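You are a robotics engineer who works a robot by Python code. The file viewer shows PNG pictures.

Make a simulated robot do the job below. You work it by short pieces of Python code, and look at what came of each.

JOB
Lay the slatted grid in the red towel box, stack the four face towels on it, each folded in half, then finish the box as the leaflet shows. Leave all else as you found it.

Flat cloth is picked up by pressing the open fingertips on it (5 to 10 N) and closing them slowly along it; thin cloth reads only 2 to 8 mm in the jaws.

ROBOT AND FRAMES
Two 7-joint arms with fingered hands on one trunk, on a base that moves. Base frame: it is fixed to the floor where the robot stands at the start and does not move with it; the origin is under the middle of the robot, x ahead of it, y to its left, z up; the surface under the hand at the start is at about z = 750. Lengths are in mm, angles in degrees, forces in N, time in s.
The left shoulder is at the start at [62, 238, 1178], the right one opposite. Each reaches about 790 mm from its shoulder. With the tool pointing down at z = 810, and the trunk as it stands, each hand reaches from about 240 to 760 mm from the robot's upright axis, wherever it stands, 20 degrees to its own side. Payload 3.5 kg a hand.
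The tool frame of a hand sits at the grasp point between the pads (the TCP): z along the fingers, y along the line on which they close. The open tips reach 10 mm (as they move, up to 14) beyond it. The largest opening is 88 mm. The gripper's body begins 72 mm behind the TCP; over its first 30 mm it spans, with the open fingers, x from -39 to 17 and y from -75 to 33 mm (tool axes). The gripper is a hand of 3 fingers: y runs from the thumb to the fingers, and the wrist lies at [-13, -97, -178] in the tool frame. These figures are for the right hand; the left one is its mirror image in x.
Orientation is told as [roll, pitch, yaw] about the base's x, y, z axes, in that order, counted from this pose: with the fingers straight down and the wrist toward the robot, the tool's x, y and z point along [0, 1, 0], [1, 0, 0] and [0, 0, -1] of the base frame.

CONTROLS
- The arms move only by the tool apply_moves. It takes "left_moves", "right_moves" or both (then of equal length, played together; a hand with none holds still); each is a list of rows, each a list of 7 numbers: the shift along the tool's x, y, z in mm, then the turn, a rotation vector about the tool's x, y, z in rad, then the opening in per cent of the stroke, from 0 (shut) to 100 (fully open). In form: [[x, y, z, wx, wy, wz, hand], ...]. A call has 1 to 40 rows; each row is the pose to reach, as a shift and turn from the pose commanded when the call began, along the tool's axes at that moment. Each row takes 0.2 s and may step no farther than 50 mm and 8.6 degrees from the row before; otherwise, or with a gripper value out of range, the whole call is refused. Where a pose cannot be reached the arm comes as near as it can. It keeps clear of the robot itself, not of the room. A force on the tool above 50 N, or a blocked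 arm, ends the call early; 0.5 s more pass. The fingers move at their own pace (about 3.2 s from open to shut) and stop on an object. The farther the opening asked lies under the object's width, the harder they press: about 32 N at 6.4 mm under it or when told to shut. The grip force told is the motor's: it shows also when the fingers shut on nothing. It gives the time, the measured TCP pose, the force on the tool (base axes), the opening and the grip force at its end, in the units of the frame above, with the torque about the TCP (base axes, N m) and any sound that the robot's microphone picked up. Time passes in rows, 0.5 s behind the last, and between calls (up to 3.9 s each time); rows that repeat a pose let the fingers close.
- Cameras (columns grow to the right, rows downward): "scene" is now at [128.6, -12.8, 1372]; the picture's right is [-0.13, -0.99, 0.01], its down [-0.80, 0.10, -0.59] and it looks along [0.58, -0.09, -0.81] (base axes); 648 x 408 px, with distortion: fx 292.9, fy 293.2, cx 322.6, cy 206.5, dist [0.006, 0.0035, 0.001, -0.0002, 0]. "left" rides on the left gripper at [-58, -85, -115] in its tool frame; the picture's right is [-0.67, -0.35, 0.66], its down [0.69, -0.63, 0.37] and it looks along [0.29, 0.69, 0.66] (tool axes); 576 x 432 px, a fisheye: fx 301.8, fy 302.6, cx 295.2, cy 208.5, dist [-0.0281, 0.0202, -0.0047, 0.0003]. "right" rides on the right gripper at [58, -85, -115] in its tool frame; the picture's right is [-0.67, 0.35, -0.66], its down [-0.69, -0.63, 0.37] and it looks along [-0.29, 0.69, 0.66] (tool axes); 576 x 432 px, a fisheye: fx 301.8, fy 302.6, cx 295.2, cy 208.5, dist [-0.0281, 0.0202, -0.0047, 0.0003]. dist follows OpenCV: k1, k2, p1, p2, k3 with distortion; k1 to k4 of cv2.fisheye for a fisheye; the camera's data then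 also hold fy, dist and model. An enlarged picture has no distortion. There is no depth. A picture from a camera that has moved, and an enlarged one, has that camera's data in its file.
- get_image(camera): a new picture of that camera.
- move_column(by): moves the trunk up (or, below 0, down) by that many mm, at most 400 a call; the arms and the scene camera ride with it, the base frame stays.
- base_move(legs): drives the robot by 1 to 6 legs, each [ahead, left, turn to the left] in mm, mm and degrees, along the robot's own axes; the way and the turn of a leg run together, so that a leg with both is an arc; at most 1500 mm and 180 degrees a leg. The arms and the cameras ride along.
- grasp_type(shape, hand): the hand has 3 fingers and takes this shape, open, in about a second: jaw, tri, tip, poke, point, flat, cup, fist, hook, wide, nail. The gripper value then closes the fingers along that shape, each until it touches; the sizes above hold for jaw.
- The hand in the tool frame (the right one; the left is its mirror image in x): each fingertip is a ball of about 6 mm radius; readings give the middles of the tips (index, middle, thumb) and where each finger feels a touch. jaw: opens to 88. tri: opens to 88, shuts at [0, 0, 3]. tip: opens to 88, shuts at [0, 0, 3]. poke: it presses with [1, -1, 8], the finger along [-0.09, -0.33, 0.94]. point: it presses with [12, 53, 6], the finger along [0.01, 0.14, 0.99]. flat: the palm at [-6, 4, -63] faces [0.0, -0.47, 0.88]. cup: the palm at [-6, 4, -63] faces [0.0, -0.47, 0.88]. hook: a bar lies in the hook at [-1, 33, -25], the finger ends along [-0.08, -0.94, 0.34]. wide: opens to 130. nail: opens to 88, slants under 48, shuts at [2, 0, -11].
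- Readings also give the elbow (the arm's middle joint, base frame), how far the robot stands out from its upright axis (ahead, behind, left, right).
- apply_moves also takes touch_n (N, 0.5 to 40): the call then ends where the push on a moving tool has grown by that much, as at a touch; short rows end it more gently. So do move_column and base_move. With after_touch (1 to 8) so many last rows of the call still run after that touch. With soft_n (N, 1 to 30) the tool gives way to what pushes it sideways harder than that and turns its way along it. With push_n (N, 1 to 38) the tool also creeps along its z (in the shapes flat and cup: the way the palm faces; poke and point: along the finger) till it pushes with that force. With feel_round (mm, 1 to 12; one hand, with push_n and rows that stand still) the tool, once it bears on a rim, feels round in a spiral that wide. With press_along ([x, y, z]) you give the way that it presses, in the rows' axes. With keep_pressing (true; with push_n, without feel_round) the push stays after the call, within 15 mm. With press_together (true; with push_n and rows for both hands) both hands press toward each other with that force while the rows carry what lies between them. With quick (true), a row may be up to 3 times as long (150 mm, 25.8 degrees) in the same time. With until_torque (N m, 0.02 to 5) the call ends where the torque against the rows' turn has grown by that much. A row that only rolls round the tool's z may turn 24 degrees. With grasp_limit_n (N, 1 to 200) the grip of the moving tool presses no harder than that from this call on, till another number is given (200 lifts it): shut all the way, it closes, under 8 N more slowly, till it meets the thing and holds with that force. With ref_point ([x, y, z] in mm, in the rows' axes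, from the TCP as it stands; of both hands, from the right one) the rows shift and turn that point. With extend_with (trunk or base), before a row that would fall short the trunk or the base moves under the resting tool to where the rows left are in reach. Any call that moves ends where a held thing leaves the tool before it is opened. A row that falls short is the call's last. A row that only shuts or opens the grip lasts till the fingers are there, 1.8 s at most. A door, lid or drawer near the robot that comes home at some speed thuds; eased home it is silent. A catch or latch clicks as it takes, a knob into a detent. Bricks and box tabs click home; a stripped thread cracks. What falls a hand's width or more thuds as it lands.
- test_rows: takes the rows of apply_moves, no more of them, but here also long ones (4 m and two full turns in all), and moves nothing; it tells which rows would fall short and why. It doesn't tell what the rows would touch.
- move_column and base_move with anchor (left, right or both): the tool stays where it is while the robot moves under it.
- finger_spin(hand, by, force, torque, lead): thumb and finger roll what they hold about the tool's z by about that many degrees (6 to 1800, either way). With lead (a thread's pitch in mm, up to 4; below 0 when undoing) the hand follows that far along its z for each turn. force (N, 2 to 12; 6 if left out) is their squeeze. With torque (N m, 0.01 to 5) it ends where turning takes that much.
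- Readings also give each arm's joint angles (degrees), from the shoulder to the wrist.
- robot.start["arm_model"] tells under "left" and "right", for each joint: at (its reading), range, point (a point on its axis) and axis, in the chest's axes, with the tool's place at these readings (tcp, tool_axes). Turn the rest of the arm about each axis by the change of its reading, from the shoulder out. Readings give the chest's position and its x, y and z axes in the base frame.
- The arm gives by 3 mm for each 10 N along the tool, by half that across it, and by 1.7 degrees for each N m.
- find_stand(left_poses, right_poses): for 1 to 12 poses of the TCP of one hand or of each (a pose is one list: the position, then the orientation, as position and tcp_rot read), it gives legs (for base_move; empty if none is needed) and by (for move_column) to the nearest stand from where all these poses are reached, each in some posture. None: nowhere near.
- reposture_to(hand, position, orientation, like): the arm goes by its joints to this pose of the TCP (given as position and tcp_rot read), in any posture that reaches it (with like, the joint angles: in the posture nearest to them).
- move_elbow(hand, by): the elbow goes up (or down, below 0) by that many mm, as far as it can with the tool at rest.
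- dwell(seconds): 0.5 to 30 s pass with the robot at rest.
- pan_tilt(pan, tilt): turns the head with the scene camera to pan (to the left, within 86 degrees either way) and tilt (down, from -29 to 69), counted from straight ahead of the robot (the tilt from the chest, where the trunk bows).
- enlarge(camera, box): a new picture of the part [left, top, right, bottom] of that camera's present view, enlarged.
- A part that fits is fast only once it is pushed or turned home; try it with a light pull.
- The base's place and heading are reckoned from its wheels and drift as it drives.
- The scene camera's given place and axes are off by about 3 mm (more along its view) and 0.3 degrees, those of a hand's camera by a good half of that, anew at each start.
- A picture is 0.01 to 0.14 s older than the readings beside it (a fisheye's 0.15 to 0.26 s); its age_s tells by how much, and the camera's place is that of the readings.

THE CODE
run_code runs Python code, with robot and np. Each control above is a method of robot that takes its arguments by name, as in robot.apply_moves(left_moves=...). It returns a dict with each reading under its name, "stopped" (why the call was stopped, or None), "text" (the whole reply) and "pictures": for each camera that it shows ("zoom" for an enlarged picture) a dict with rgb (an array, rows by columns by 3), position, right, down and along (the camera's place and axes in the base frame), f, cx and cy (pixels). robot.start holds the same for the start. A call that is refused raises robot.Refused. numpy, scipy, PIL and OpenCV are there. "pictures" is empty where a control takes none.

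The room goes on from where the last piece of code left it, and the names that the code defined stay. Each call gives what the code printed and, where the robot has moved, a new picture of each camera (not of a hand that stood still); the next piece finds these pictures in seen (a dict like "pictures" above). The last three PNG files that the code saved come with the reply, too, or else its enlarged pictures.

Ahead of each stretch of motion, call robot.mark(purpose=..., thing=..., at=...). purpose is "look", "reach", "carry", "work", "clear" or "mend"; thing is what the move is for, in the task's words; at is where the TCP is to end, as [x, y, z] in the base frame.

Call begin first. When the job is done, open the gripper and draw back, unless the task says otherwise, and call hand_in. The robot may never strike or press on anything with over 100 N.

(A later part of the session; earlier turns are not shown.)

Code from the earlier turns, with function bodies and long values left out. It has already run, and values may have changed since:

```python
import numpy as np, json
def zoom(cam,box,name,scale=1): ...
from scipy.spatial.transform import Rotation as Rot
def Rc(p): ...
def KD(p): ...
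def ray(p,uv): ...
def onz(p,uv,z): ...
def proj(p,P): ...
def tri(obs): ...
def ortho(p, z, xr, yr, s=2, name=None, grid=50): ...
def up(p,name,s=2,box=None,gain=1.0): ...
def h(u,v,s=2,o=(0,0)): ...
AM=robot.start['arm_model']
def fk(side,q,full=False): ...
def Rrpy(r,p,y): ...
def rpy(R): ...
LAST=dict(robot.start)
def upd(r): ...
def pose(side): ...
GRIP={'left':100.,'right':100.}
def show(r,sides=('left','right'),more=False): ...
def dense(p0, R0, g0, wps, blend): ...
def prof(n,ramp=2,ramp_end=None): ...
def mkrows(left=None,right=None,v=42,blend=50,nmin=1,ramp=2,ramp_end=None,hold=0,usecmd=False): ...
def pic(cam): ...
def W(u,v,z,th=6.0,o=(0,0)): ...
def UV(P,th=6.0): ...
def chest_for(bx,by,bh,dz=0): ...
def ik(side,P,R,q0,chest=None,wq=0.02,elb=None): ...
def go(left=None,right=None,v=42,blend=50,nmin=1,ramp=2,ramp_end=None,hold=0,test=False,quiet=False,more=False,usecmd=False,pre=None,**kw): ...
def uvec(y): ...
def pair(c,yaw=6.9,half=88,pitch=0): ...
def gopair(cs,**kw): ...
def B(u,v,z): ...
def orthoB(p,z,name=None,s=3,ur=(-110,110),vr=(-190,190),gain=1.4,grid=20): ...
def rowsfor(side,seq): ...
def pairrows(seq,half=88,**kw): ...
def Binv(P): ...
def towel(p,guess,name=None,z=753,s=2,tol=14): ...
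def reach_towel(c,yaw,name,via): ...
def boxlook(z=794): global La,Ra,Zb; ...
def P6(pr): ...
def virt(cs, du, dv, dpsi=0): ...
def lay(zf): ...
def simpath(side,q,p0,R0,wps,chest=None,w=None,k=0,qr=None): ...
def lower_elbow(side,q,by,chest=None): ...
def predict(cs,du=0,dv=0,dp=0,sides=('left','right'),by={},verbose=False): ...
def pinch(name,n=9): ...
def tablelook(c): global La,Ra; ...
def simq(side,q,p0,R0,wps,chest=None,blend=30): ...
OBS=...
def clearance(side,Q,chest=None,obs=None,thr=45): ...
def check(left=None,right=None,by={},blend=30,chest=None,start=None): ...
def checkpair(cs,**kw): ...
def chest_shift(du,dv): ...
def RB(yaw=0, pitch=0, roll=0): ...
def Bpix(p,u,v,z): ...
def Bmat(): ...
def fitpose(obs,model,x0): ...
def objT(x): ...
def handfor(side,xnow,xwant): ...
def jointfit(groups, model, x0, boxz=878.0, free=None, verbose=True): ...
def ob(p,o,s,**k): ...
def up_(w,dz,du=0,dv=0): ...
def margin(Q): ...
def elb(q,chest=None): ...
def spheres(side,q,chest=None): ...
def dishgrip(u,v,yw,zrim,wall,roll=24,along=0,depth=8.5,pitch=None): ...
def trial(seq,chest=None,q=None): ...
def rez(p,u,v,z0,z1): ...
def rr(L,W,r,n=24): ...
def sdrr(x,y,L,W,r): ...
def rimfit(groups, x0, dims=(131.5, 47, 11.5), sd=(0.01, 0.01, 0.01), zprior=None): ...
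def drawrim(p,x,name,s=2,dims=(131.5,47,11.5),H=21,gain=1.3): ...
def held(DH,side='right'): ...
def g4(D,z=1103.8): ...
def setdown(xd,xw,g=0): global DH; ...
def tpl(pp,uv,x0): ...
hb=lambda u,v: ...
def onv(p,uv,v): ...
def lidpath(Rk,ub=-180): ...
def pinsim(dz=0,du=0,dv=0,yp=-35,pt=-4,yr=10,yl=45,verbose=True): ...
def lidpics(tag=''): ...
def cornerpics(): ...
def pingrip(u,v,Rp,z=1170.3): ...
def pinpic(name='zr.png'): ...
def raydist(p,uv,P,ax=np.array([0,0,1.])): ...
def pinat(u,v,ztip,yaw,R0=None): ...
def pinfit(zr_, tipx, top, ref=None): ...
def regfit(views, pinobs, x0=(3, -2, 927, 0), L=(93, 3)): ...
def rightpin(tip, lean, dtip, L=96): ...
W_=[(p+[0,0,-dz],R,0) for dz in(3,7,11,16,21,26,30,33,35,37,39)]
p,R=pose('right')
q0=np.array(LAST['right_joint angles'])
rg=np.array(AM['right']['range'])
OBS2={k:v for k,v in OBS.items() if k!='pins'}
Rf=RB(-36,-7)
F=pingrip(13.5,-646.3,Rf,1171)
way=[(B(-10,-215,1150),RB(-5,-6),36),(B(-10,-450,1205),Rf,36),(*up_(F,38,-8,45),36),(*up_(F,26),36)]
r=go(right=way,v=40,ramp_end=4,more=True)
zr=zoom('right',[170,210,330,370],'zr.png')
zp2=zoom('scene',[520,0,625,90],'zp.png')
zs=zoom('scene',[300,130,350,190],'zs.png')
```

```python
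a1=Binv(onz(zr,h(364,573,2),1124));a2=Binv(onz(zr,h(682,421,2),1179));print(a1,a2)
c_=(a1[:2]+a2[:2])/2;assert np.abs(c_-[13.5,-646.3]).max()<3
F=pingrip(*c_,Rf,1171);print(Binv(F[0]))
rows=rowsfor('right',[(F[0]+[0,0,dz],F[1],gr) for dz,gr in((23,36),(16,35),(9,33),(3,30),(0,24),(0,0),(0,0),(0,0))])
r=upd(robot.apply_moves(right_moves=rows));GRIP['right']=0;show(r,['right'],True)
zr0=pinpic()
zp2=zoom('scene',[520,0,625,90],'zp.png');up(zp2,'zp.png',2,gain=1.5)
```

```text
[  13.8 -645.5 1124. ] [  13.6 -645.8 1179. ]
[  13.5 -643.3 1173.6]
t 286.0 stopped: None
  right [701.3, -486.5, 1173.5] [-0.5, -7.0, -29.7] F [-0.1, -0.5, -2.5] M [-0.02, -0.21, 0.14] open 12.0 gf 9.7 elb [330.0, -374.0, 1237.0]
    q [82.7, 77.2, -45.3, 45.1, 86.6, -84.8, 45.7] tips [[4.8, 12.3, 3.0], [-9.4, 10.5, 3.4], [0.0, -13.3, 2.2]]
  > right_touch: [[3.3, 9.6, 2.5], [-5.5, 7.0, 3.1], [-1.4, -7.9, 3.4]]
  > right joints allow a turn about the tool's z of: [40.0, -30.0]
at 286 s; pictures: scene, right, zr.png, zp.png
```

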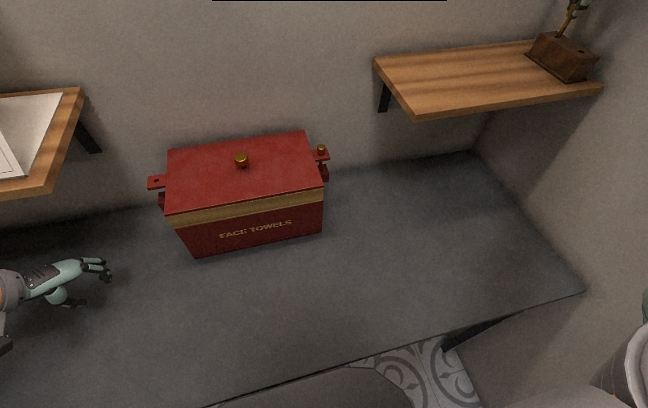

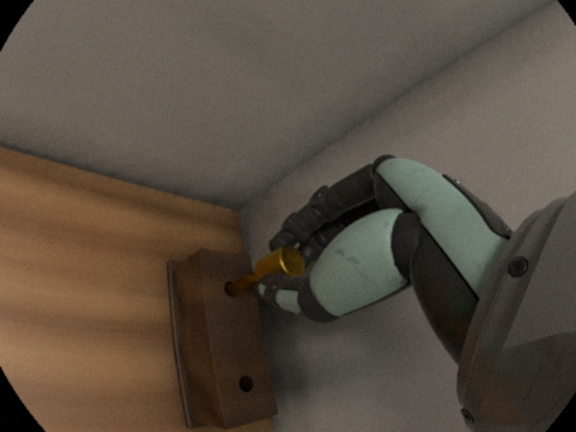

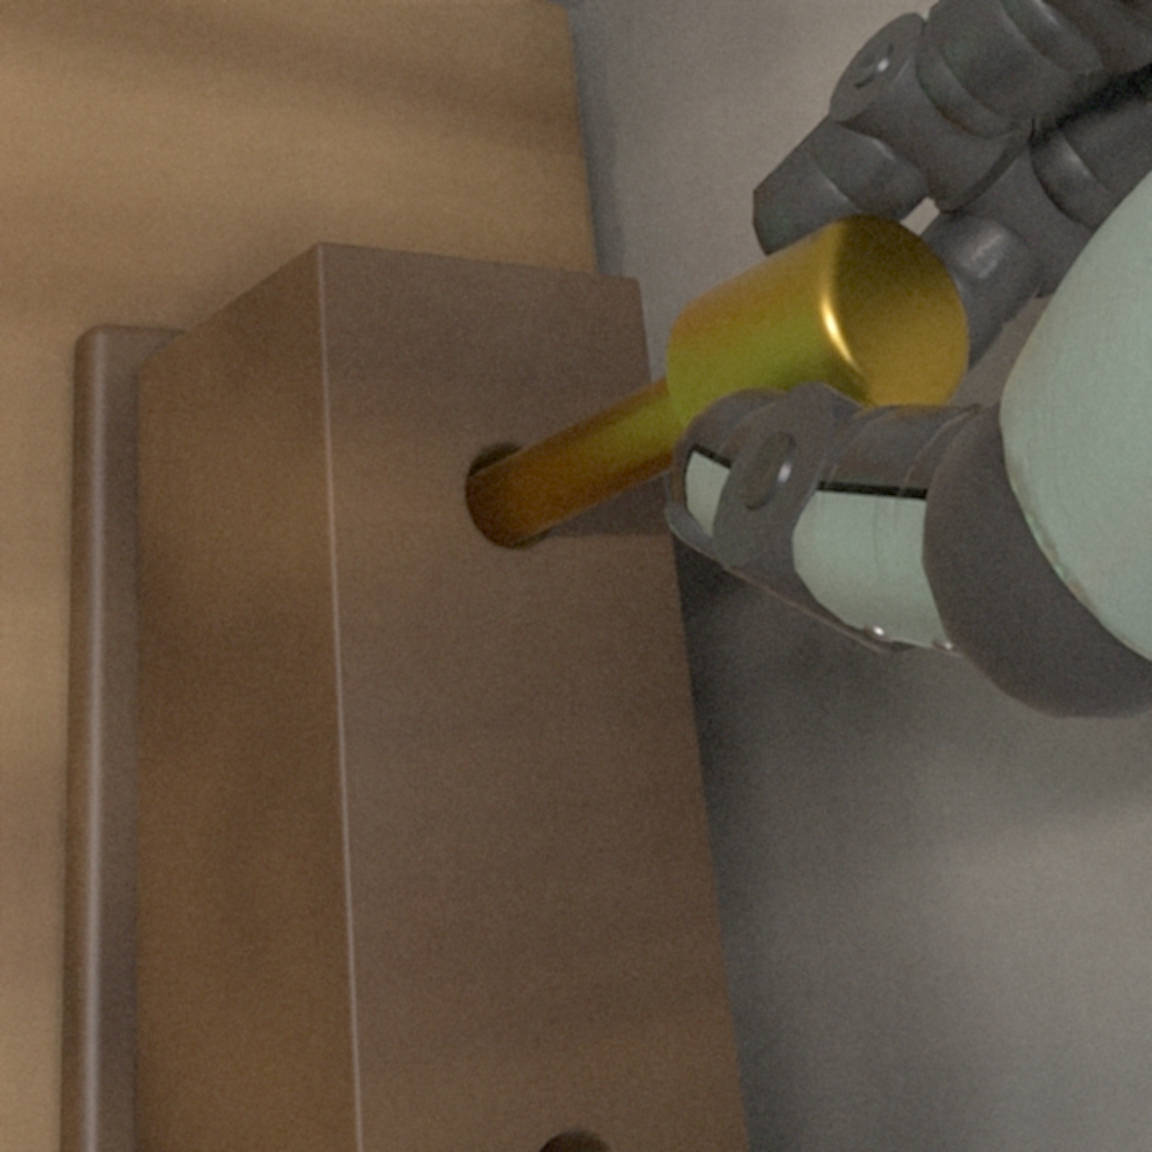

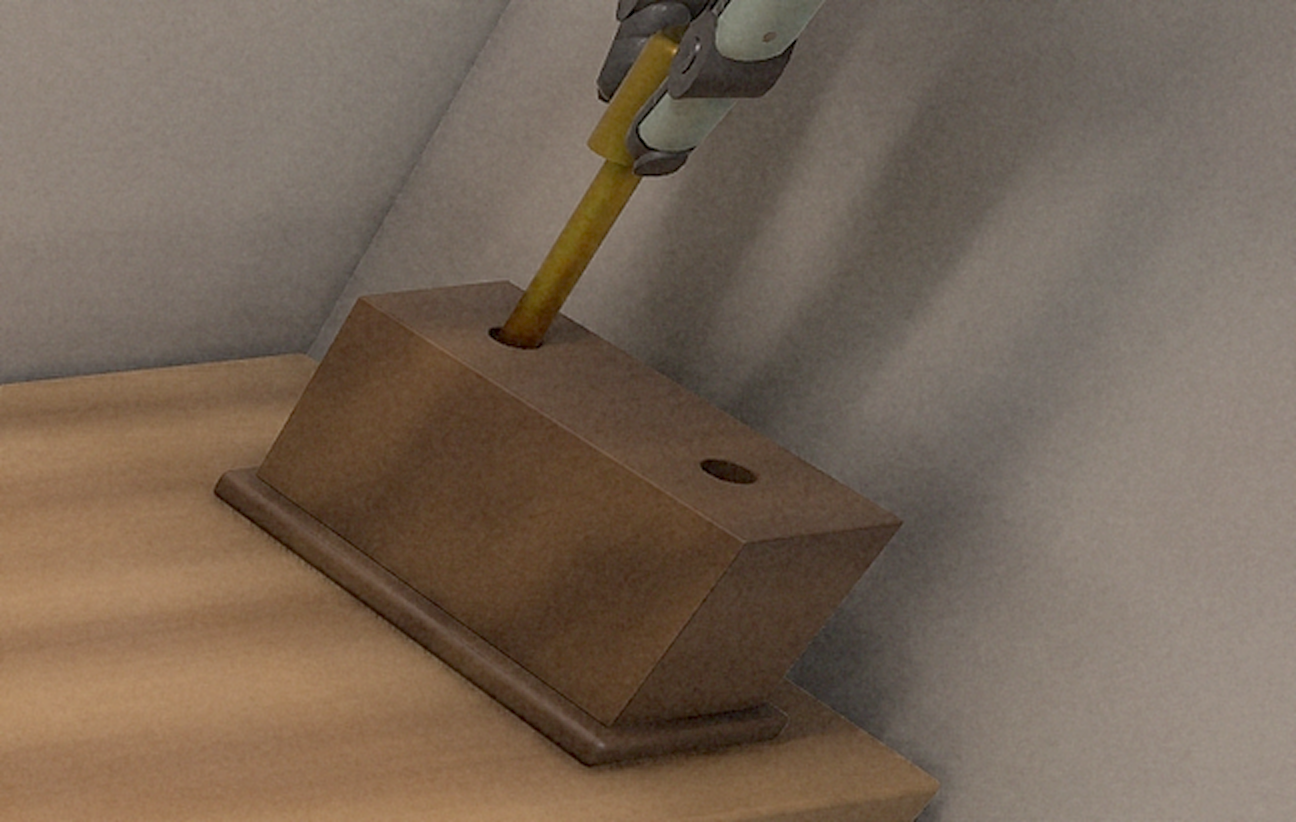

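```python
pP,RP=pose('right');TIP=RP.T@(B(*c_,1085)-pP);AX=RP.T@np.array([0,0,1.]);print(TIP)
dy=76;H0=pinat(1.0,165.5,939.5,dy);H1=pinat(1.0,165.5,854,dy)
way=[(B(8,-550,1226),pinat(0,0,0,dy*0.08)[1],0),(B(-15,-275,1204),pinat(0,0,0,dy*0.45)[1],0),(B(-8,60,1100),H0[1],0),(*up_(H0,42,0,-6),0),(*H0,0)]
OBS.pop('pins',None)
check(right=[(pP+[0,0,52],RP)]+[w[:2] for w in way]+[H1])
robot.mark(purpose='carry',thing='second brass pin',at=H1[0].round().tolist())
r=go(right=[(pP+[0,0,52],RP,0)],v=11,ramp=2,ramp_end=1,more=True)
assert r['stopped'] is None and abs(r['right_position'][2]-pP[2]-52)<2 and 8<r['right_opening']<15
zr1=pinpic('zr1.png');zp1=zoom('scene',[520,0,625,90],'zp.png')
print(robot.test_rows(**mkrows(None,way,38,50,1,2,4,0,False)[0])['text'])
up(zp1,'zp.png',2,gain=1.5)
```

```text
[-0.8 -9.1 88.1]
right n 100 q end [ 84.5   3.9 -62.4  53.9  65.  -60.6  46.9] limit margin 27.0 j 2 {'Rwall': (21, 'knuckle', 0), 'Lshelf': (44, 'knuckle', 93)}
t 288.4 stopped: None
  right [700.7, -486.4, 1225.4] [-0.3, -7.3, -29.7] F [0.8, 1.3, -6.2] M [-0.37, -0.26, 0.01] open 11.8 gf 11.6 elb [345.0, -349.0, 1266.0]
    q [93.5, 73.1, -44.9, 34.2, 83.9, -89.5, 40.4] tips [[5.2, 11.0, 2.7], [-9.4, 9.6, 2.7], [-0.4, -12.0, 1.6]]
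  > right_touch: [[4.0, 8.6, 2.9], [-6.9, 7.7, 2.0], [0.2, -8.3, 3.7]]
  > right joints allow a turn about the tool's z of: [30.0, -20.0]
every row is in reach
right fingertips at the last pose, as now bent (base frame): [[598.0, 328.0, 1028.0], [609.0, 317.0, 1028.0], [586.0, 308.0, 1026.0]]
at 288 s; pictures: scene, right, zr1.png, zp.png
```

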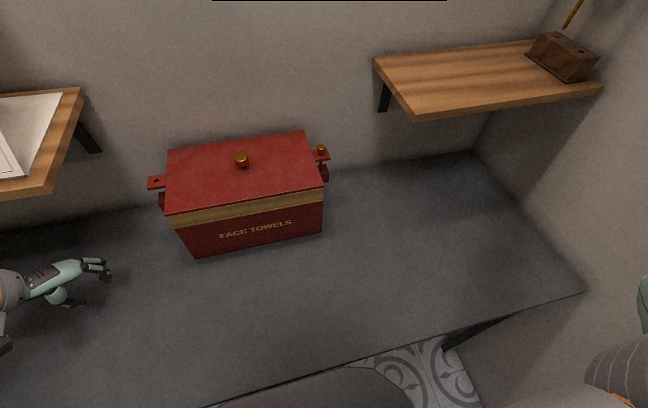

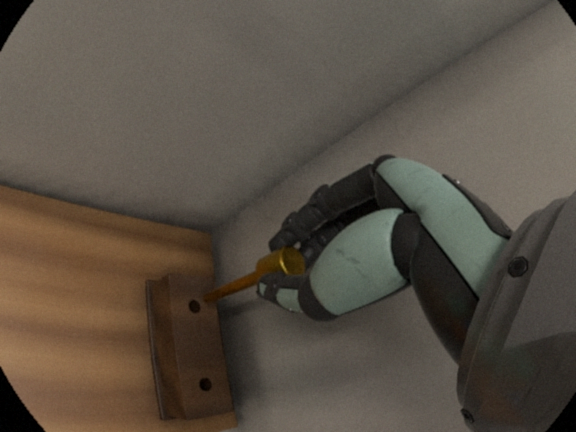

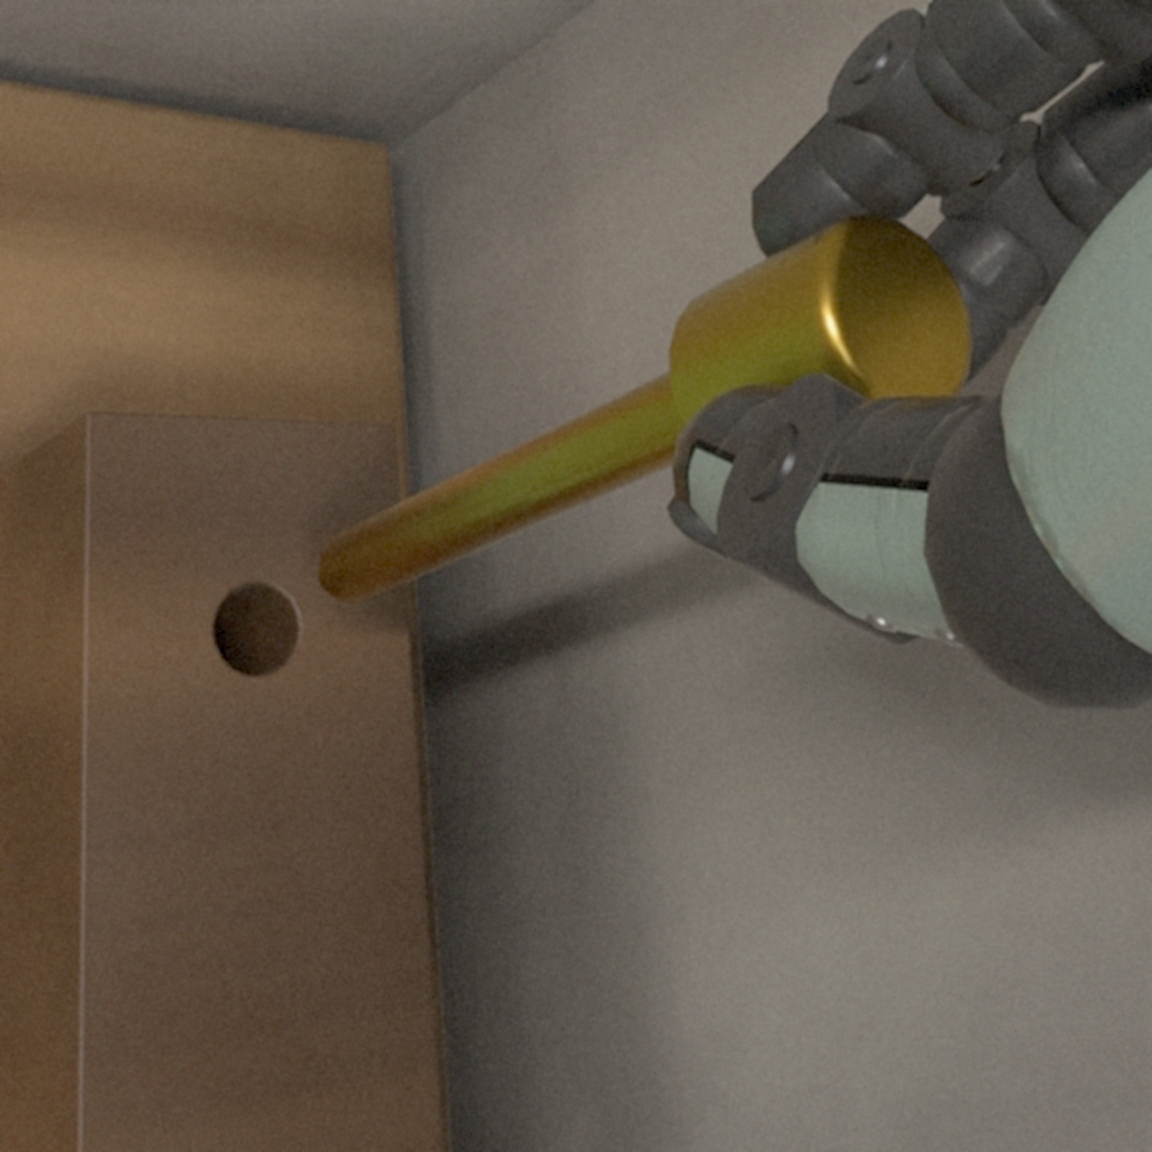

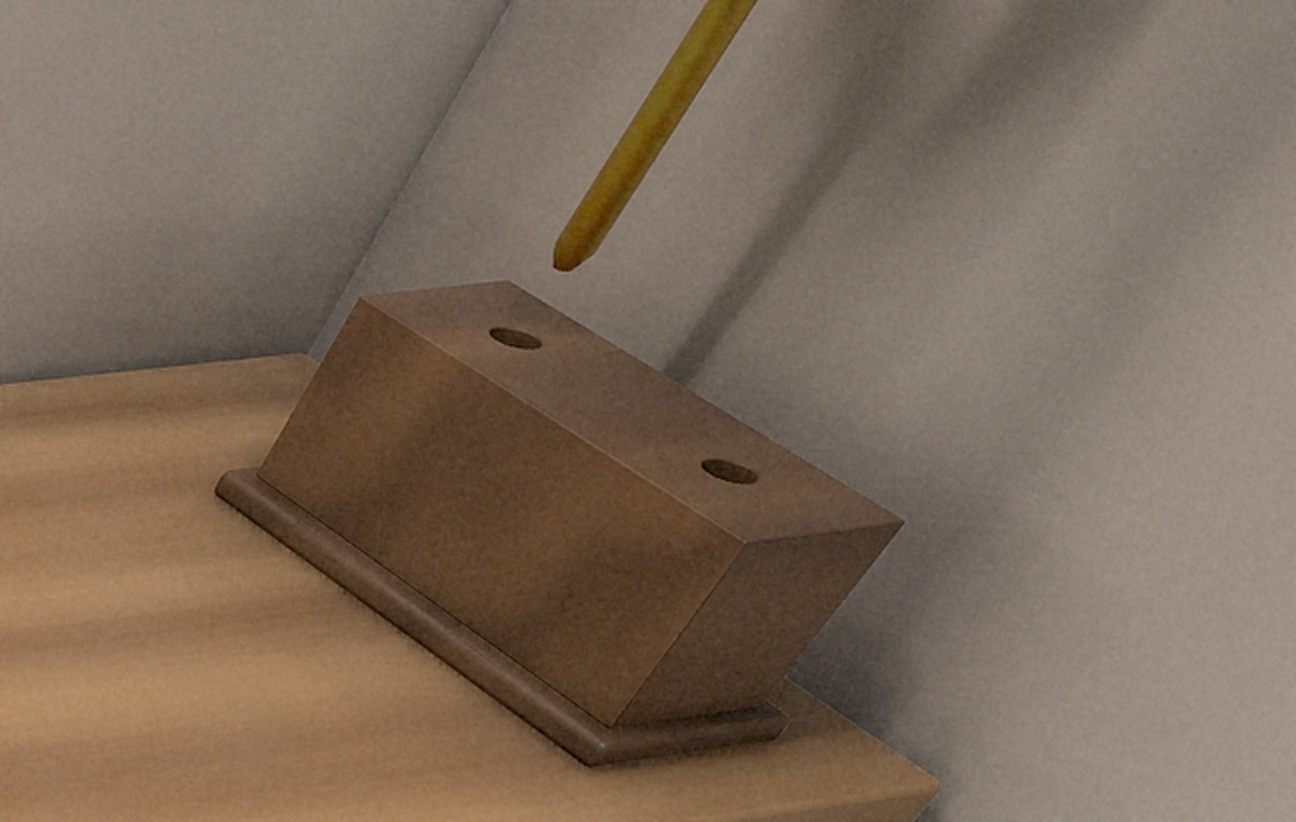

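```python
TIP=np.array([-4.3,-5.2,88.3]);AX=np.array([1.6,4.3,-96.3]);AX/=np.linalg.norm(AX)
def upright(R0):
    ax=R0@AX;w=np.cross(ax,[0,0,1.]);return Rot.from_rotvec(w/np.linalg.norm(w)*np.arcsin(np.linalg.norm(w))).as_matrix()@R0
RU=upright(RB(38,-3));H0=(B(0.8,165.5,938.5)-RU@TIP,RU);H1=up_(H0,-85);print(rpy(RU),Binv(H0[0]))
way=[(B(8,-550,1226),RB(-30,-7),0),(B(-15,-275,1204),RB(-2,-5),0),(B(-8,60,1100),RU,0),(*up_(H0,42,0,-6),0),(*H0,0)]
check(right=[w[:2] for w in way]+[H1])
t_=robot.test_rows(**mkrows(None,way,38,50,1,2,4,0,False)[0])['text'];print(t_);assert 'every row is in reach' in t_
r=go(right=way,v=38,ramp=2,ramp_end=4,more=True)
zr2=pinpic()
zs=zoom('scene',[125,135,185,215],'zs.png');up(zs,'zs.png',2,gain=1.5)
zl=zoom('left',[120,0,280,130],'zl.png');up(zl,'zl.png',2,gain=1.9)
```

```text
[ 1.  -2.6 44.5] [   0.   168.5 1027. ]
right n 97 q end [ 87.3   0.4 -61.1  45.6  71.3 -63.2  43.9] limit margin 23.0 j 2 {'Rwall': (21, 'knuckle', 0), 'Lshelf': (40, 'knuckle', 92)}
every row is in reach
right fingertips at the last pose, as now bent (base frame): [[599.0, 331.0, 1026.0], [609.0, 319.0, 1026.0], [587.0, 311.0, 1026.0]]
t 294.8 stopped: None
  right [595.6, 318.6, 1028.6] [1.1, -2.6, 44.6] F [-0.5, 1.0, -4.1] M [0.19, -0.22, 0.17] open 12.0 gf 12.5 elb [400.0, -23.0, 1169.0]
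    q [95.2, 4.2, -57.7, 50.1, 79.7, -73.2, 47.7] tips [[5.2, 11.0, 2.7], [-9.4, 9.6, 2.7], [-0.4, -12.0, 1.6]]
  > right_touch: [[4.2, 8.1, 2.5], [-6.5, 7.3, 2.5], [0.5, -7.7, 2.0]]
  > right joints allow a turn about the tool's z of: [40.0, -30.0]
at 295 s; pictures: scene, right, zr.png, zs.png, zl.png
```

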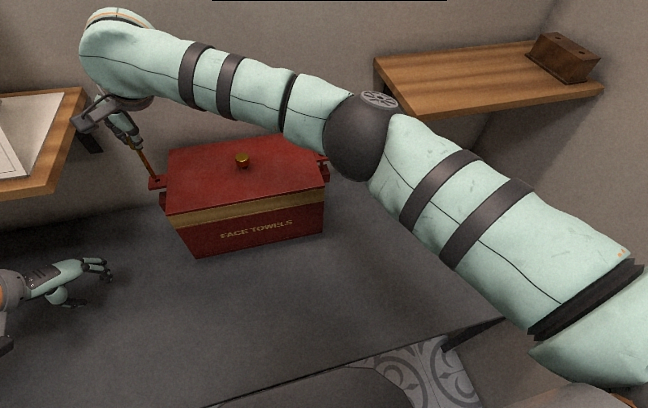

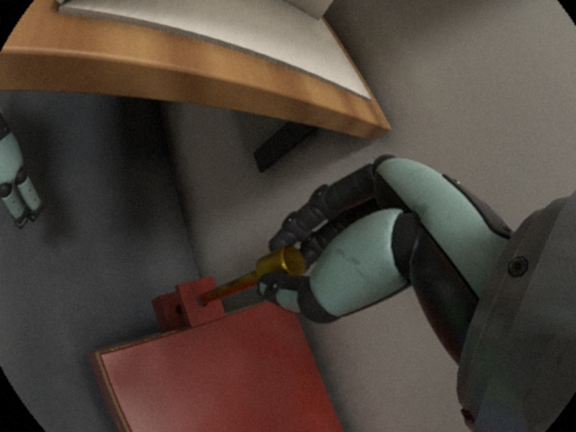

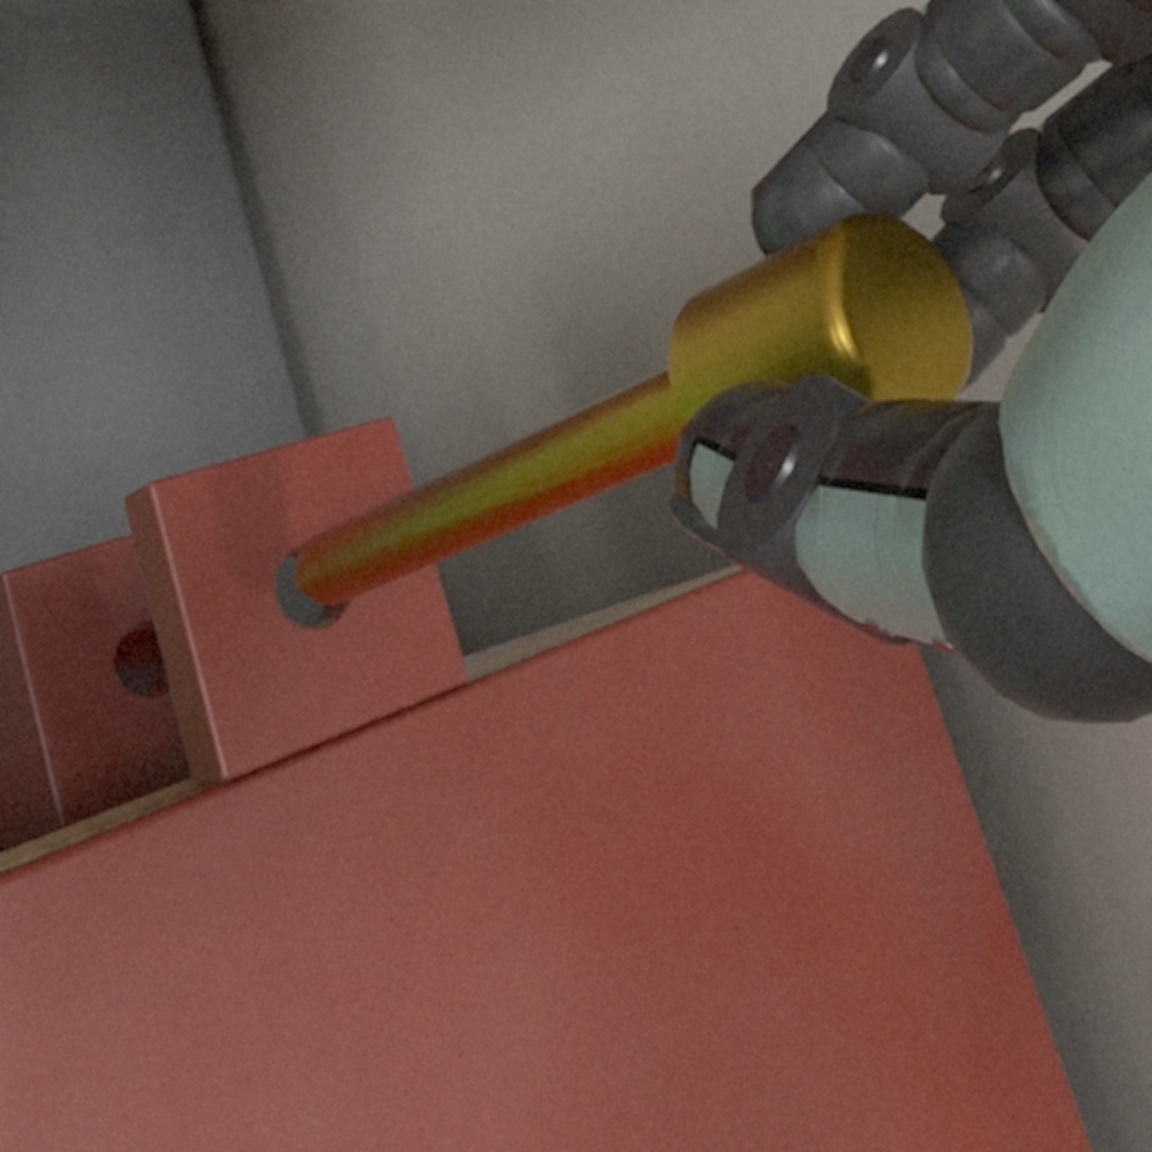

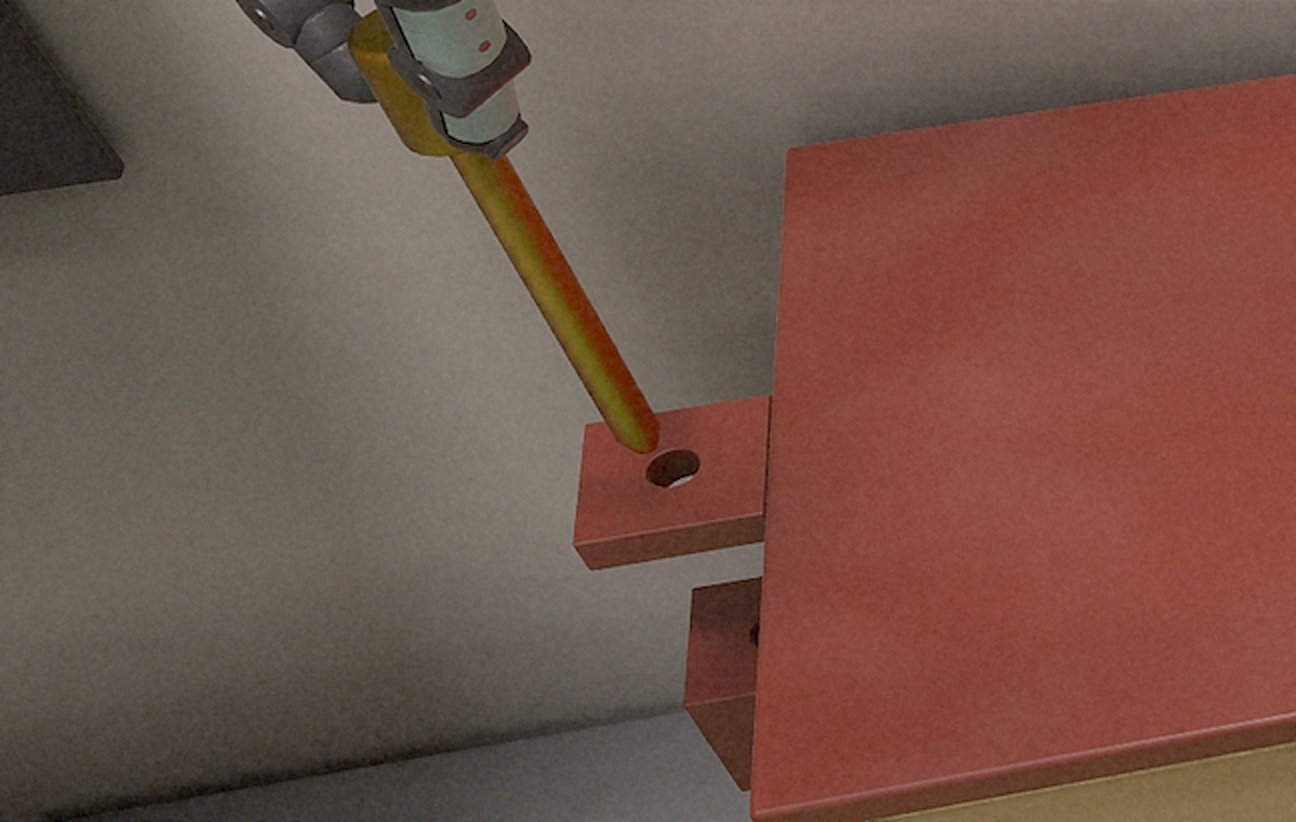

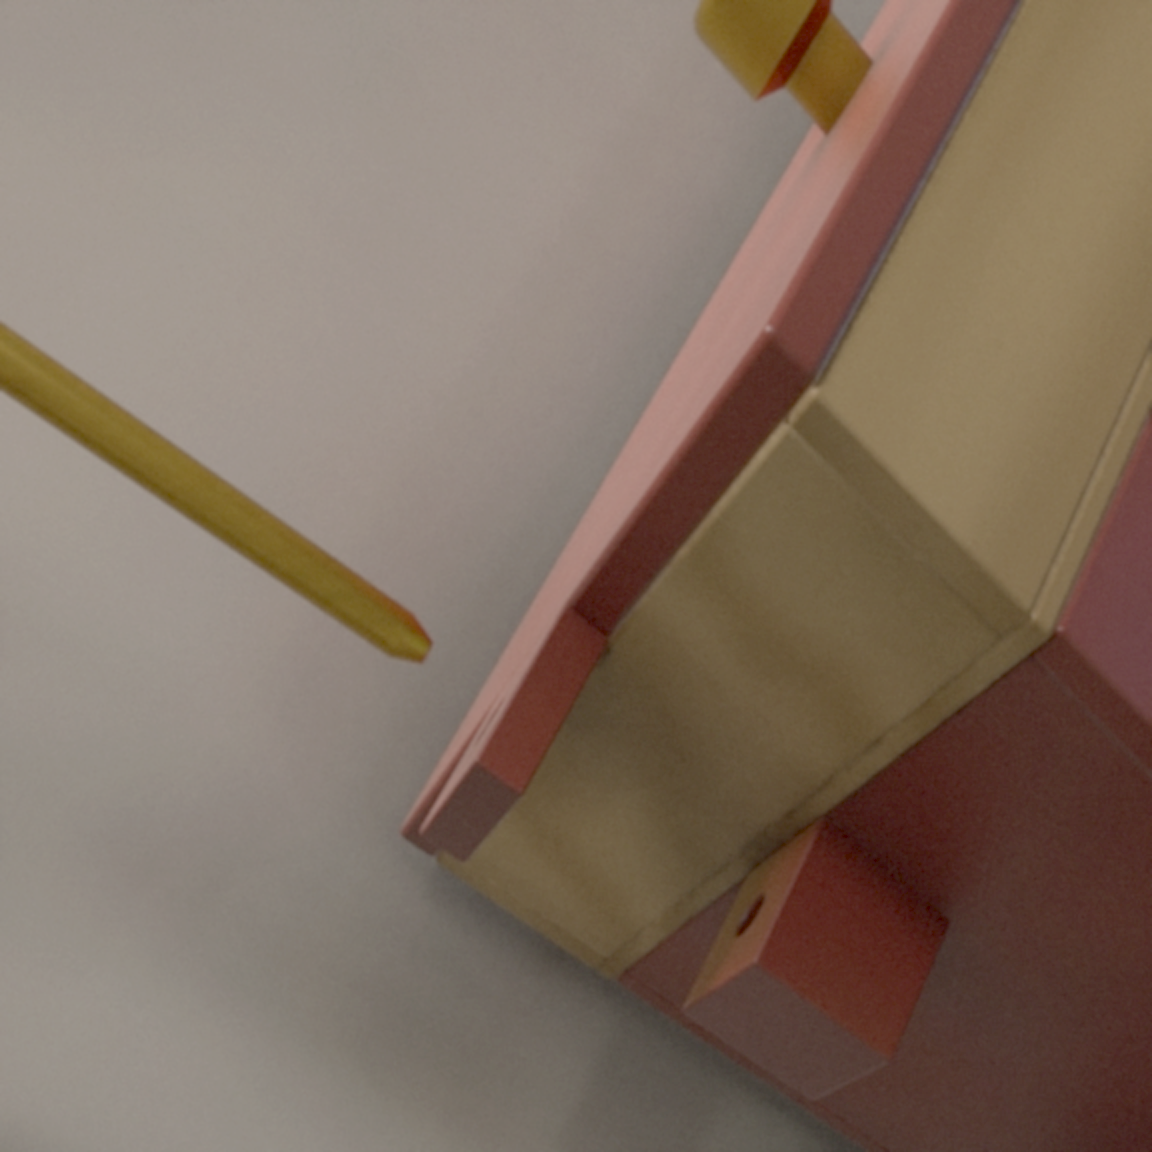

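```python
vR=dict(HL=(315,587),LNo=(151,484),LFo=(391,417),LNi=(225,779),LFi=(467,682),bLNo=(5,573),bHL=(148,660))
vS=dict(HL=(672,468),LFo=(586,425),LNo=(574,544),LFi=(770,396),LNi=(765,514),FL=(788,148),NL=(750,812),bLFo=(693,589),bLNo=(685,706))
vL=dict(NL=(768,327),FL=(401,833),LNo=(479,763),LNi=(573,608),LFo=(419,833),bLNo=(757,959),bLFo=(684,1007),bHL=(750,915),HL=(482,722))
po=[(0,'top',(894,313)),(0,'ext',(296,583)),(0,'edge',(318,541)),(0,'edge',(345,603)),(0,'edge',(665,374)),(0,'edge',(668,461)),(1,'ext',(646,453)),(1,'edge',(615,437)),(1,'edge',(657,415)),(1,'edge',(452,160)),(1,'edge',(508,160)),(2,'tip',(427,653)),(2,'edge',(0,323)),(2,'edge',(0,391)),(2,'edge',(410,613)),(2,'edge',(385,652))]
xr,HH=regfit([(zr2,vR),(zs,vS),(zl,vL)],po,L=(96,3));print(HH['HL'],Binv(pose('right')[0]))
print('tip off',xr[4:7]-HH['HL'],'lean',xr[4:6]-xr[7:9])
print('left cam: lower hole',Binv(onz(zl,h(750,915,2),878)),'hand cam holes',Binv(onz(zr2,h(315,587,2),HH['HL'][2])),Binv(onz(zr2,h(148,660,2),HH['HL'][2]-49)))
```

```text
lid [1.9, -1.3, 929.2, 0.0] tip [-3.5, 166.1, 941.2] top [4.1, 167.2, 1033.3] L 92.5 cams [1.4, 2.3, -2.2, -0.2, -0.3, -0.1, 3.3, -5.2, 2.8, -0.2, -0.1, 0.1]
[(0, 'HL', 0.5), (0, 'LNo', 0.2), (0, 'LFo', 0.1), (0, 'LNi', 0.1), (0, 'LFi', 0.1), (0, 'bLNo', 0.2), (0, 'bHL', 0.5), (1, 'HL', 0.2), (1, 'LFo', 0.2), (1, 'LNo', 0.1), (1, 'LFi', 0.2), (1, 'LNi', 0.3), (1, 'FL', 0.2), (1, 'NL', 0.3), (1, 'bLFo', 0.5), (1, 'bLNo', 0.6), (2, 'NL', 0.1), (2, 'FL', 0.3), (2, 'LNo', 0.4), (2, 'LNi', 1.0), (2, 'LFo', 0.3), (2, 'bLNo', 0.6), (2, 'bLFo', 0.6), (2, 'bHL', 0.2), (2, 'HL', 1.4), (0, 'top', 0.1), (0, 'ext', 0.6), (0, 'edge', -0.1), (0, 'edge', -0.0), (0, 'edge', -0.0), (0, 'edge', -0.2), (1, 'ext', 0.6), (1, 'edge', -0.0), (1, 'edge', 0.5), (1, 'edge', -0.1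), (1, 'edge', 0.1), (2, 'tip', 0.2), (2, 'edge', 0.0), (2, 'edge', -0.0), (2, 'edge', -0.2), (2, 'edge', -0.2)]
[  1.9 166.2 929.2] [   0.1  168.5 1028.6]
tip off [-5.4 -0.1 11.9] lean [-7.6 -1.1]
left cam: lower hole [ -7.4 174.9 878. ] hand cam holes [  2.  165.8 929.2] [  1.4 165.8 880.2]
at 295 s; pictures: none, as the robot has not moved
```

```python
zl2=zoom('left',[60,0,220,130],'zl2.png');up(zl2,'zl2.png',2,gain=1.9)
def lean1(p_,e):
    P=B(*xr[4:7]);a_=[raydist(p_,h(*q_,2),P) for q_ in e];lo=(a_[0][0]+a_[1][0])/2;hi=(a_[2][0]+a_[3][0])/2;dz=(a_[2][1]+a_[3][1]-a_[0][1]-a_[1][1])/2
    d=Bmat().T@ray(p_,h(*e[0],2));n=-np.cross(d,[0,0,1.]);n/=np.linalg.norm(n);print(a_,n[:2],(lo-hi)/dz*95);return n[:2],(lo-hi)/dz*95
E=[lean1(zr2,[(318,541),(345,603),(665,374),(668,461)]),lean1(zs,[(615,437),(657,415),(452,160),(508,160)]),lean1(zl,[(410,613),(385,652),(0,323),(0,391)])]
print(np.linalg.lstsq(np.array([e[0] for e in E]),np.array([e[1] for e in E]),rcond=None)[:2])
```

```text
[(3.69, 3.36), (-3.71, 4.2), (3.81, 70.96), (-3.21, 66.68)] [-0.1  1. ] -0.45279827798277994
[(6.07, 3.13), (-2.05, 3.8), (4.17, 70.99), (-3.25, 66.92)] [-0.4  0.9] 2.2484348755535204
[(-0.61, 0.87), (6.69, 1.04), (1.9, 54.86), (9.37, 51.76)] [0.5 0.8] -4.7087193200267405
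(array([-7.3, -1.1]), array([0.2]))
at 295 s; pictures: zl2.png
```

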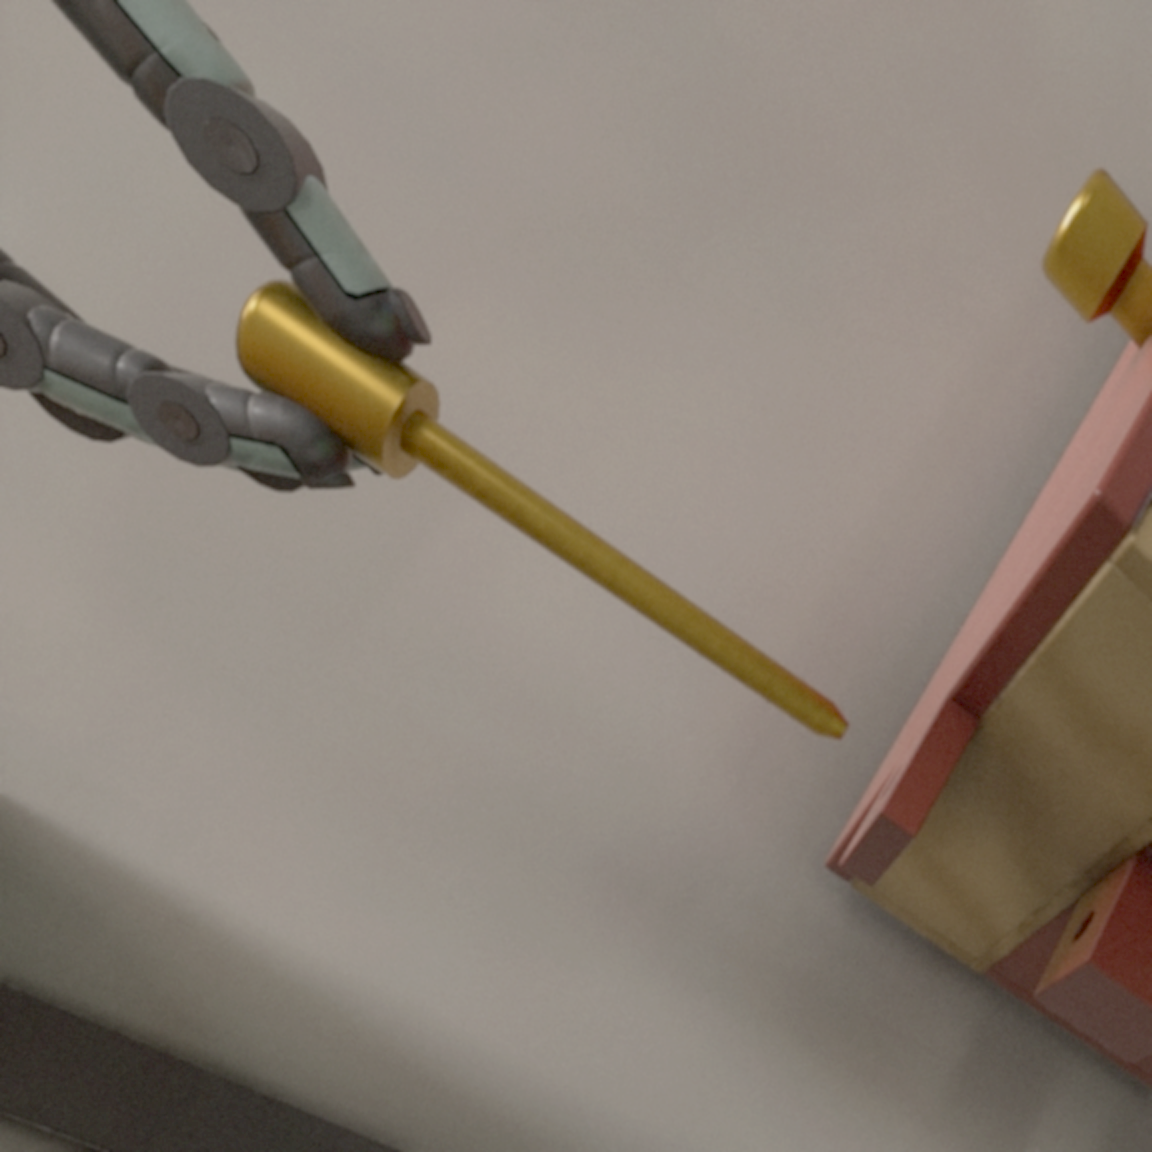

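```python
G=rightpin(xr[4:7],(-7.2,-1.1),(5.3,0.0),L=94);print(Binv(G[0]),rpy(G[1]))
p,R=pose('right');rv=Rot.from_matrix(R.T@G[1]).as_rotvec()
W_=[(p+(G[0]-p)*f+[0,0,-dz],R@Rot.from_rotvec(rv*f).as_matrix(),0) for f,dz in((0.35,1),(0.75,3),(1,5))]+[(G[0]+[0,0,-dz],G[1],0) for dz in(7.5,10.5,14,18,23,28,33,38,43,48,52)]
check(right=[G,up_(G,-88)])
r=upd(robot.apply_moves(right_moves=rowsfor('right',W_),touch_n=6));show(r,['right'],True)
zr3=pinpic()
zs=zoom('scene',[130,150,185,215],'zs.png');up(zs,'zs.png',2,gain=1.5)
zl=zoom('left',[120,0,280,130],'zl.png');up(zl,'zl.png',2,gain=1.9)
```

```text
[  -1.3  167.5 1028.6] [-1.1 -6.5 44.8]
right n 12 q end [ 85.7   3.8 -64.6  53.6  65.2 -60.9  50.1] limit margin 27.0 j 2 {'Lshelf': (42, 'knuckle', 6)}
t 298.1 stopped: None
  right [593.8, 318.1, 977.1] [-1.1, -6.2, 44.7] F [-0.2, 1.1, -2.5] M [0.03, -0.06, 0.19] open 11.0 gf 11.5 elb [401.0, -36.0, 1135.0]
    q [88.8, 5.0, -62.2, 55.9, 68.6, -66.4, 51.7] tips [[3.8, 11.2, 3.2], [-8.9, 8.8, 3.1], [1.0, -13.2, 1.3]]
  > right_touch: [[2.5, 8.2, 3.2], [-7.0, 6.7, 2.9], [-0.6, -8.8, 2.7]]
  > right joints allow a turn about the tool's z of: [40.0, -40.0]
at 298 s; pictures: scene, right, zr.png, zs.png, zl.png
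```

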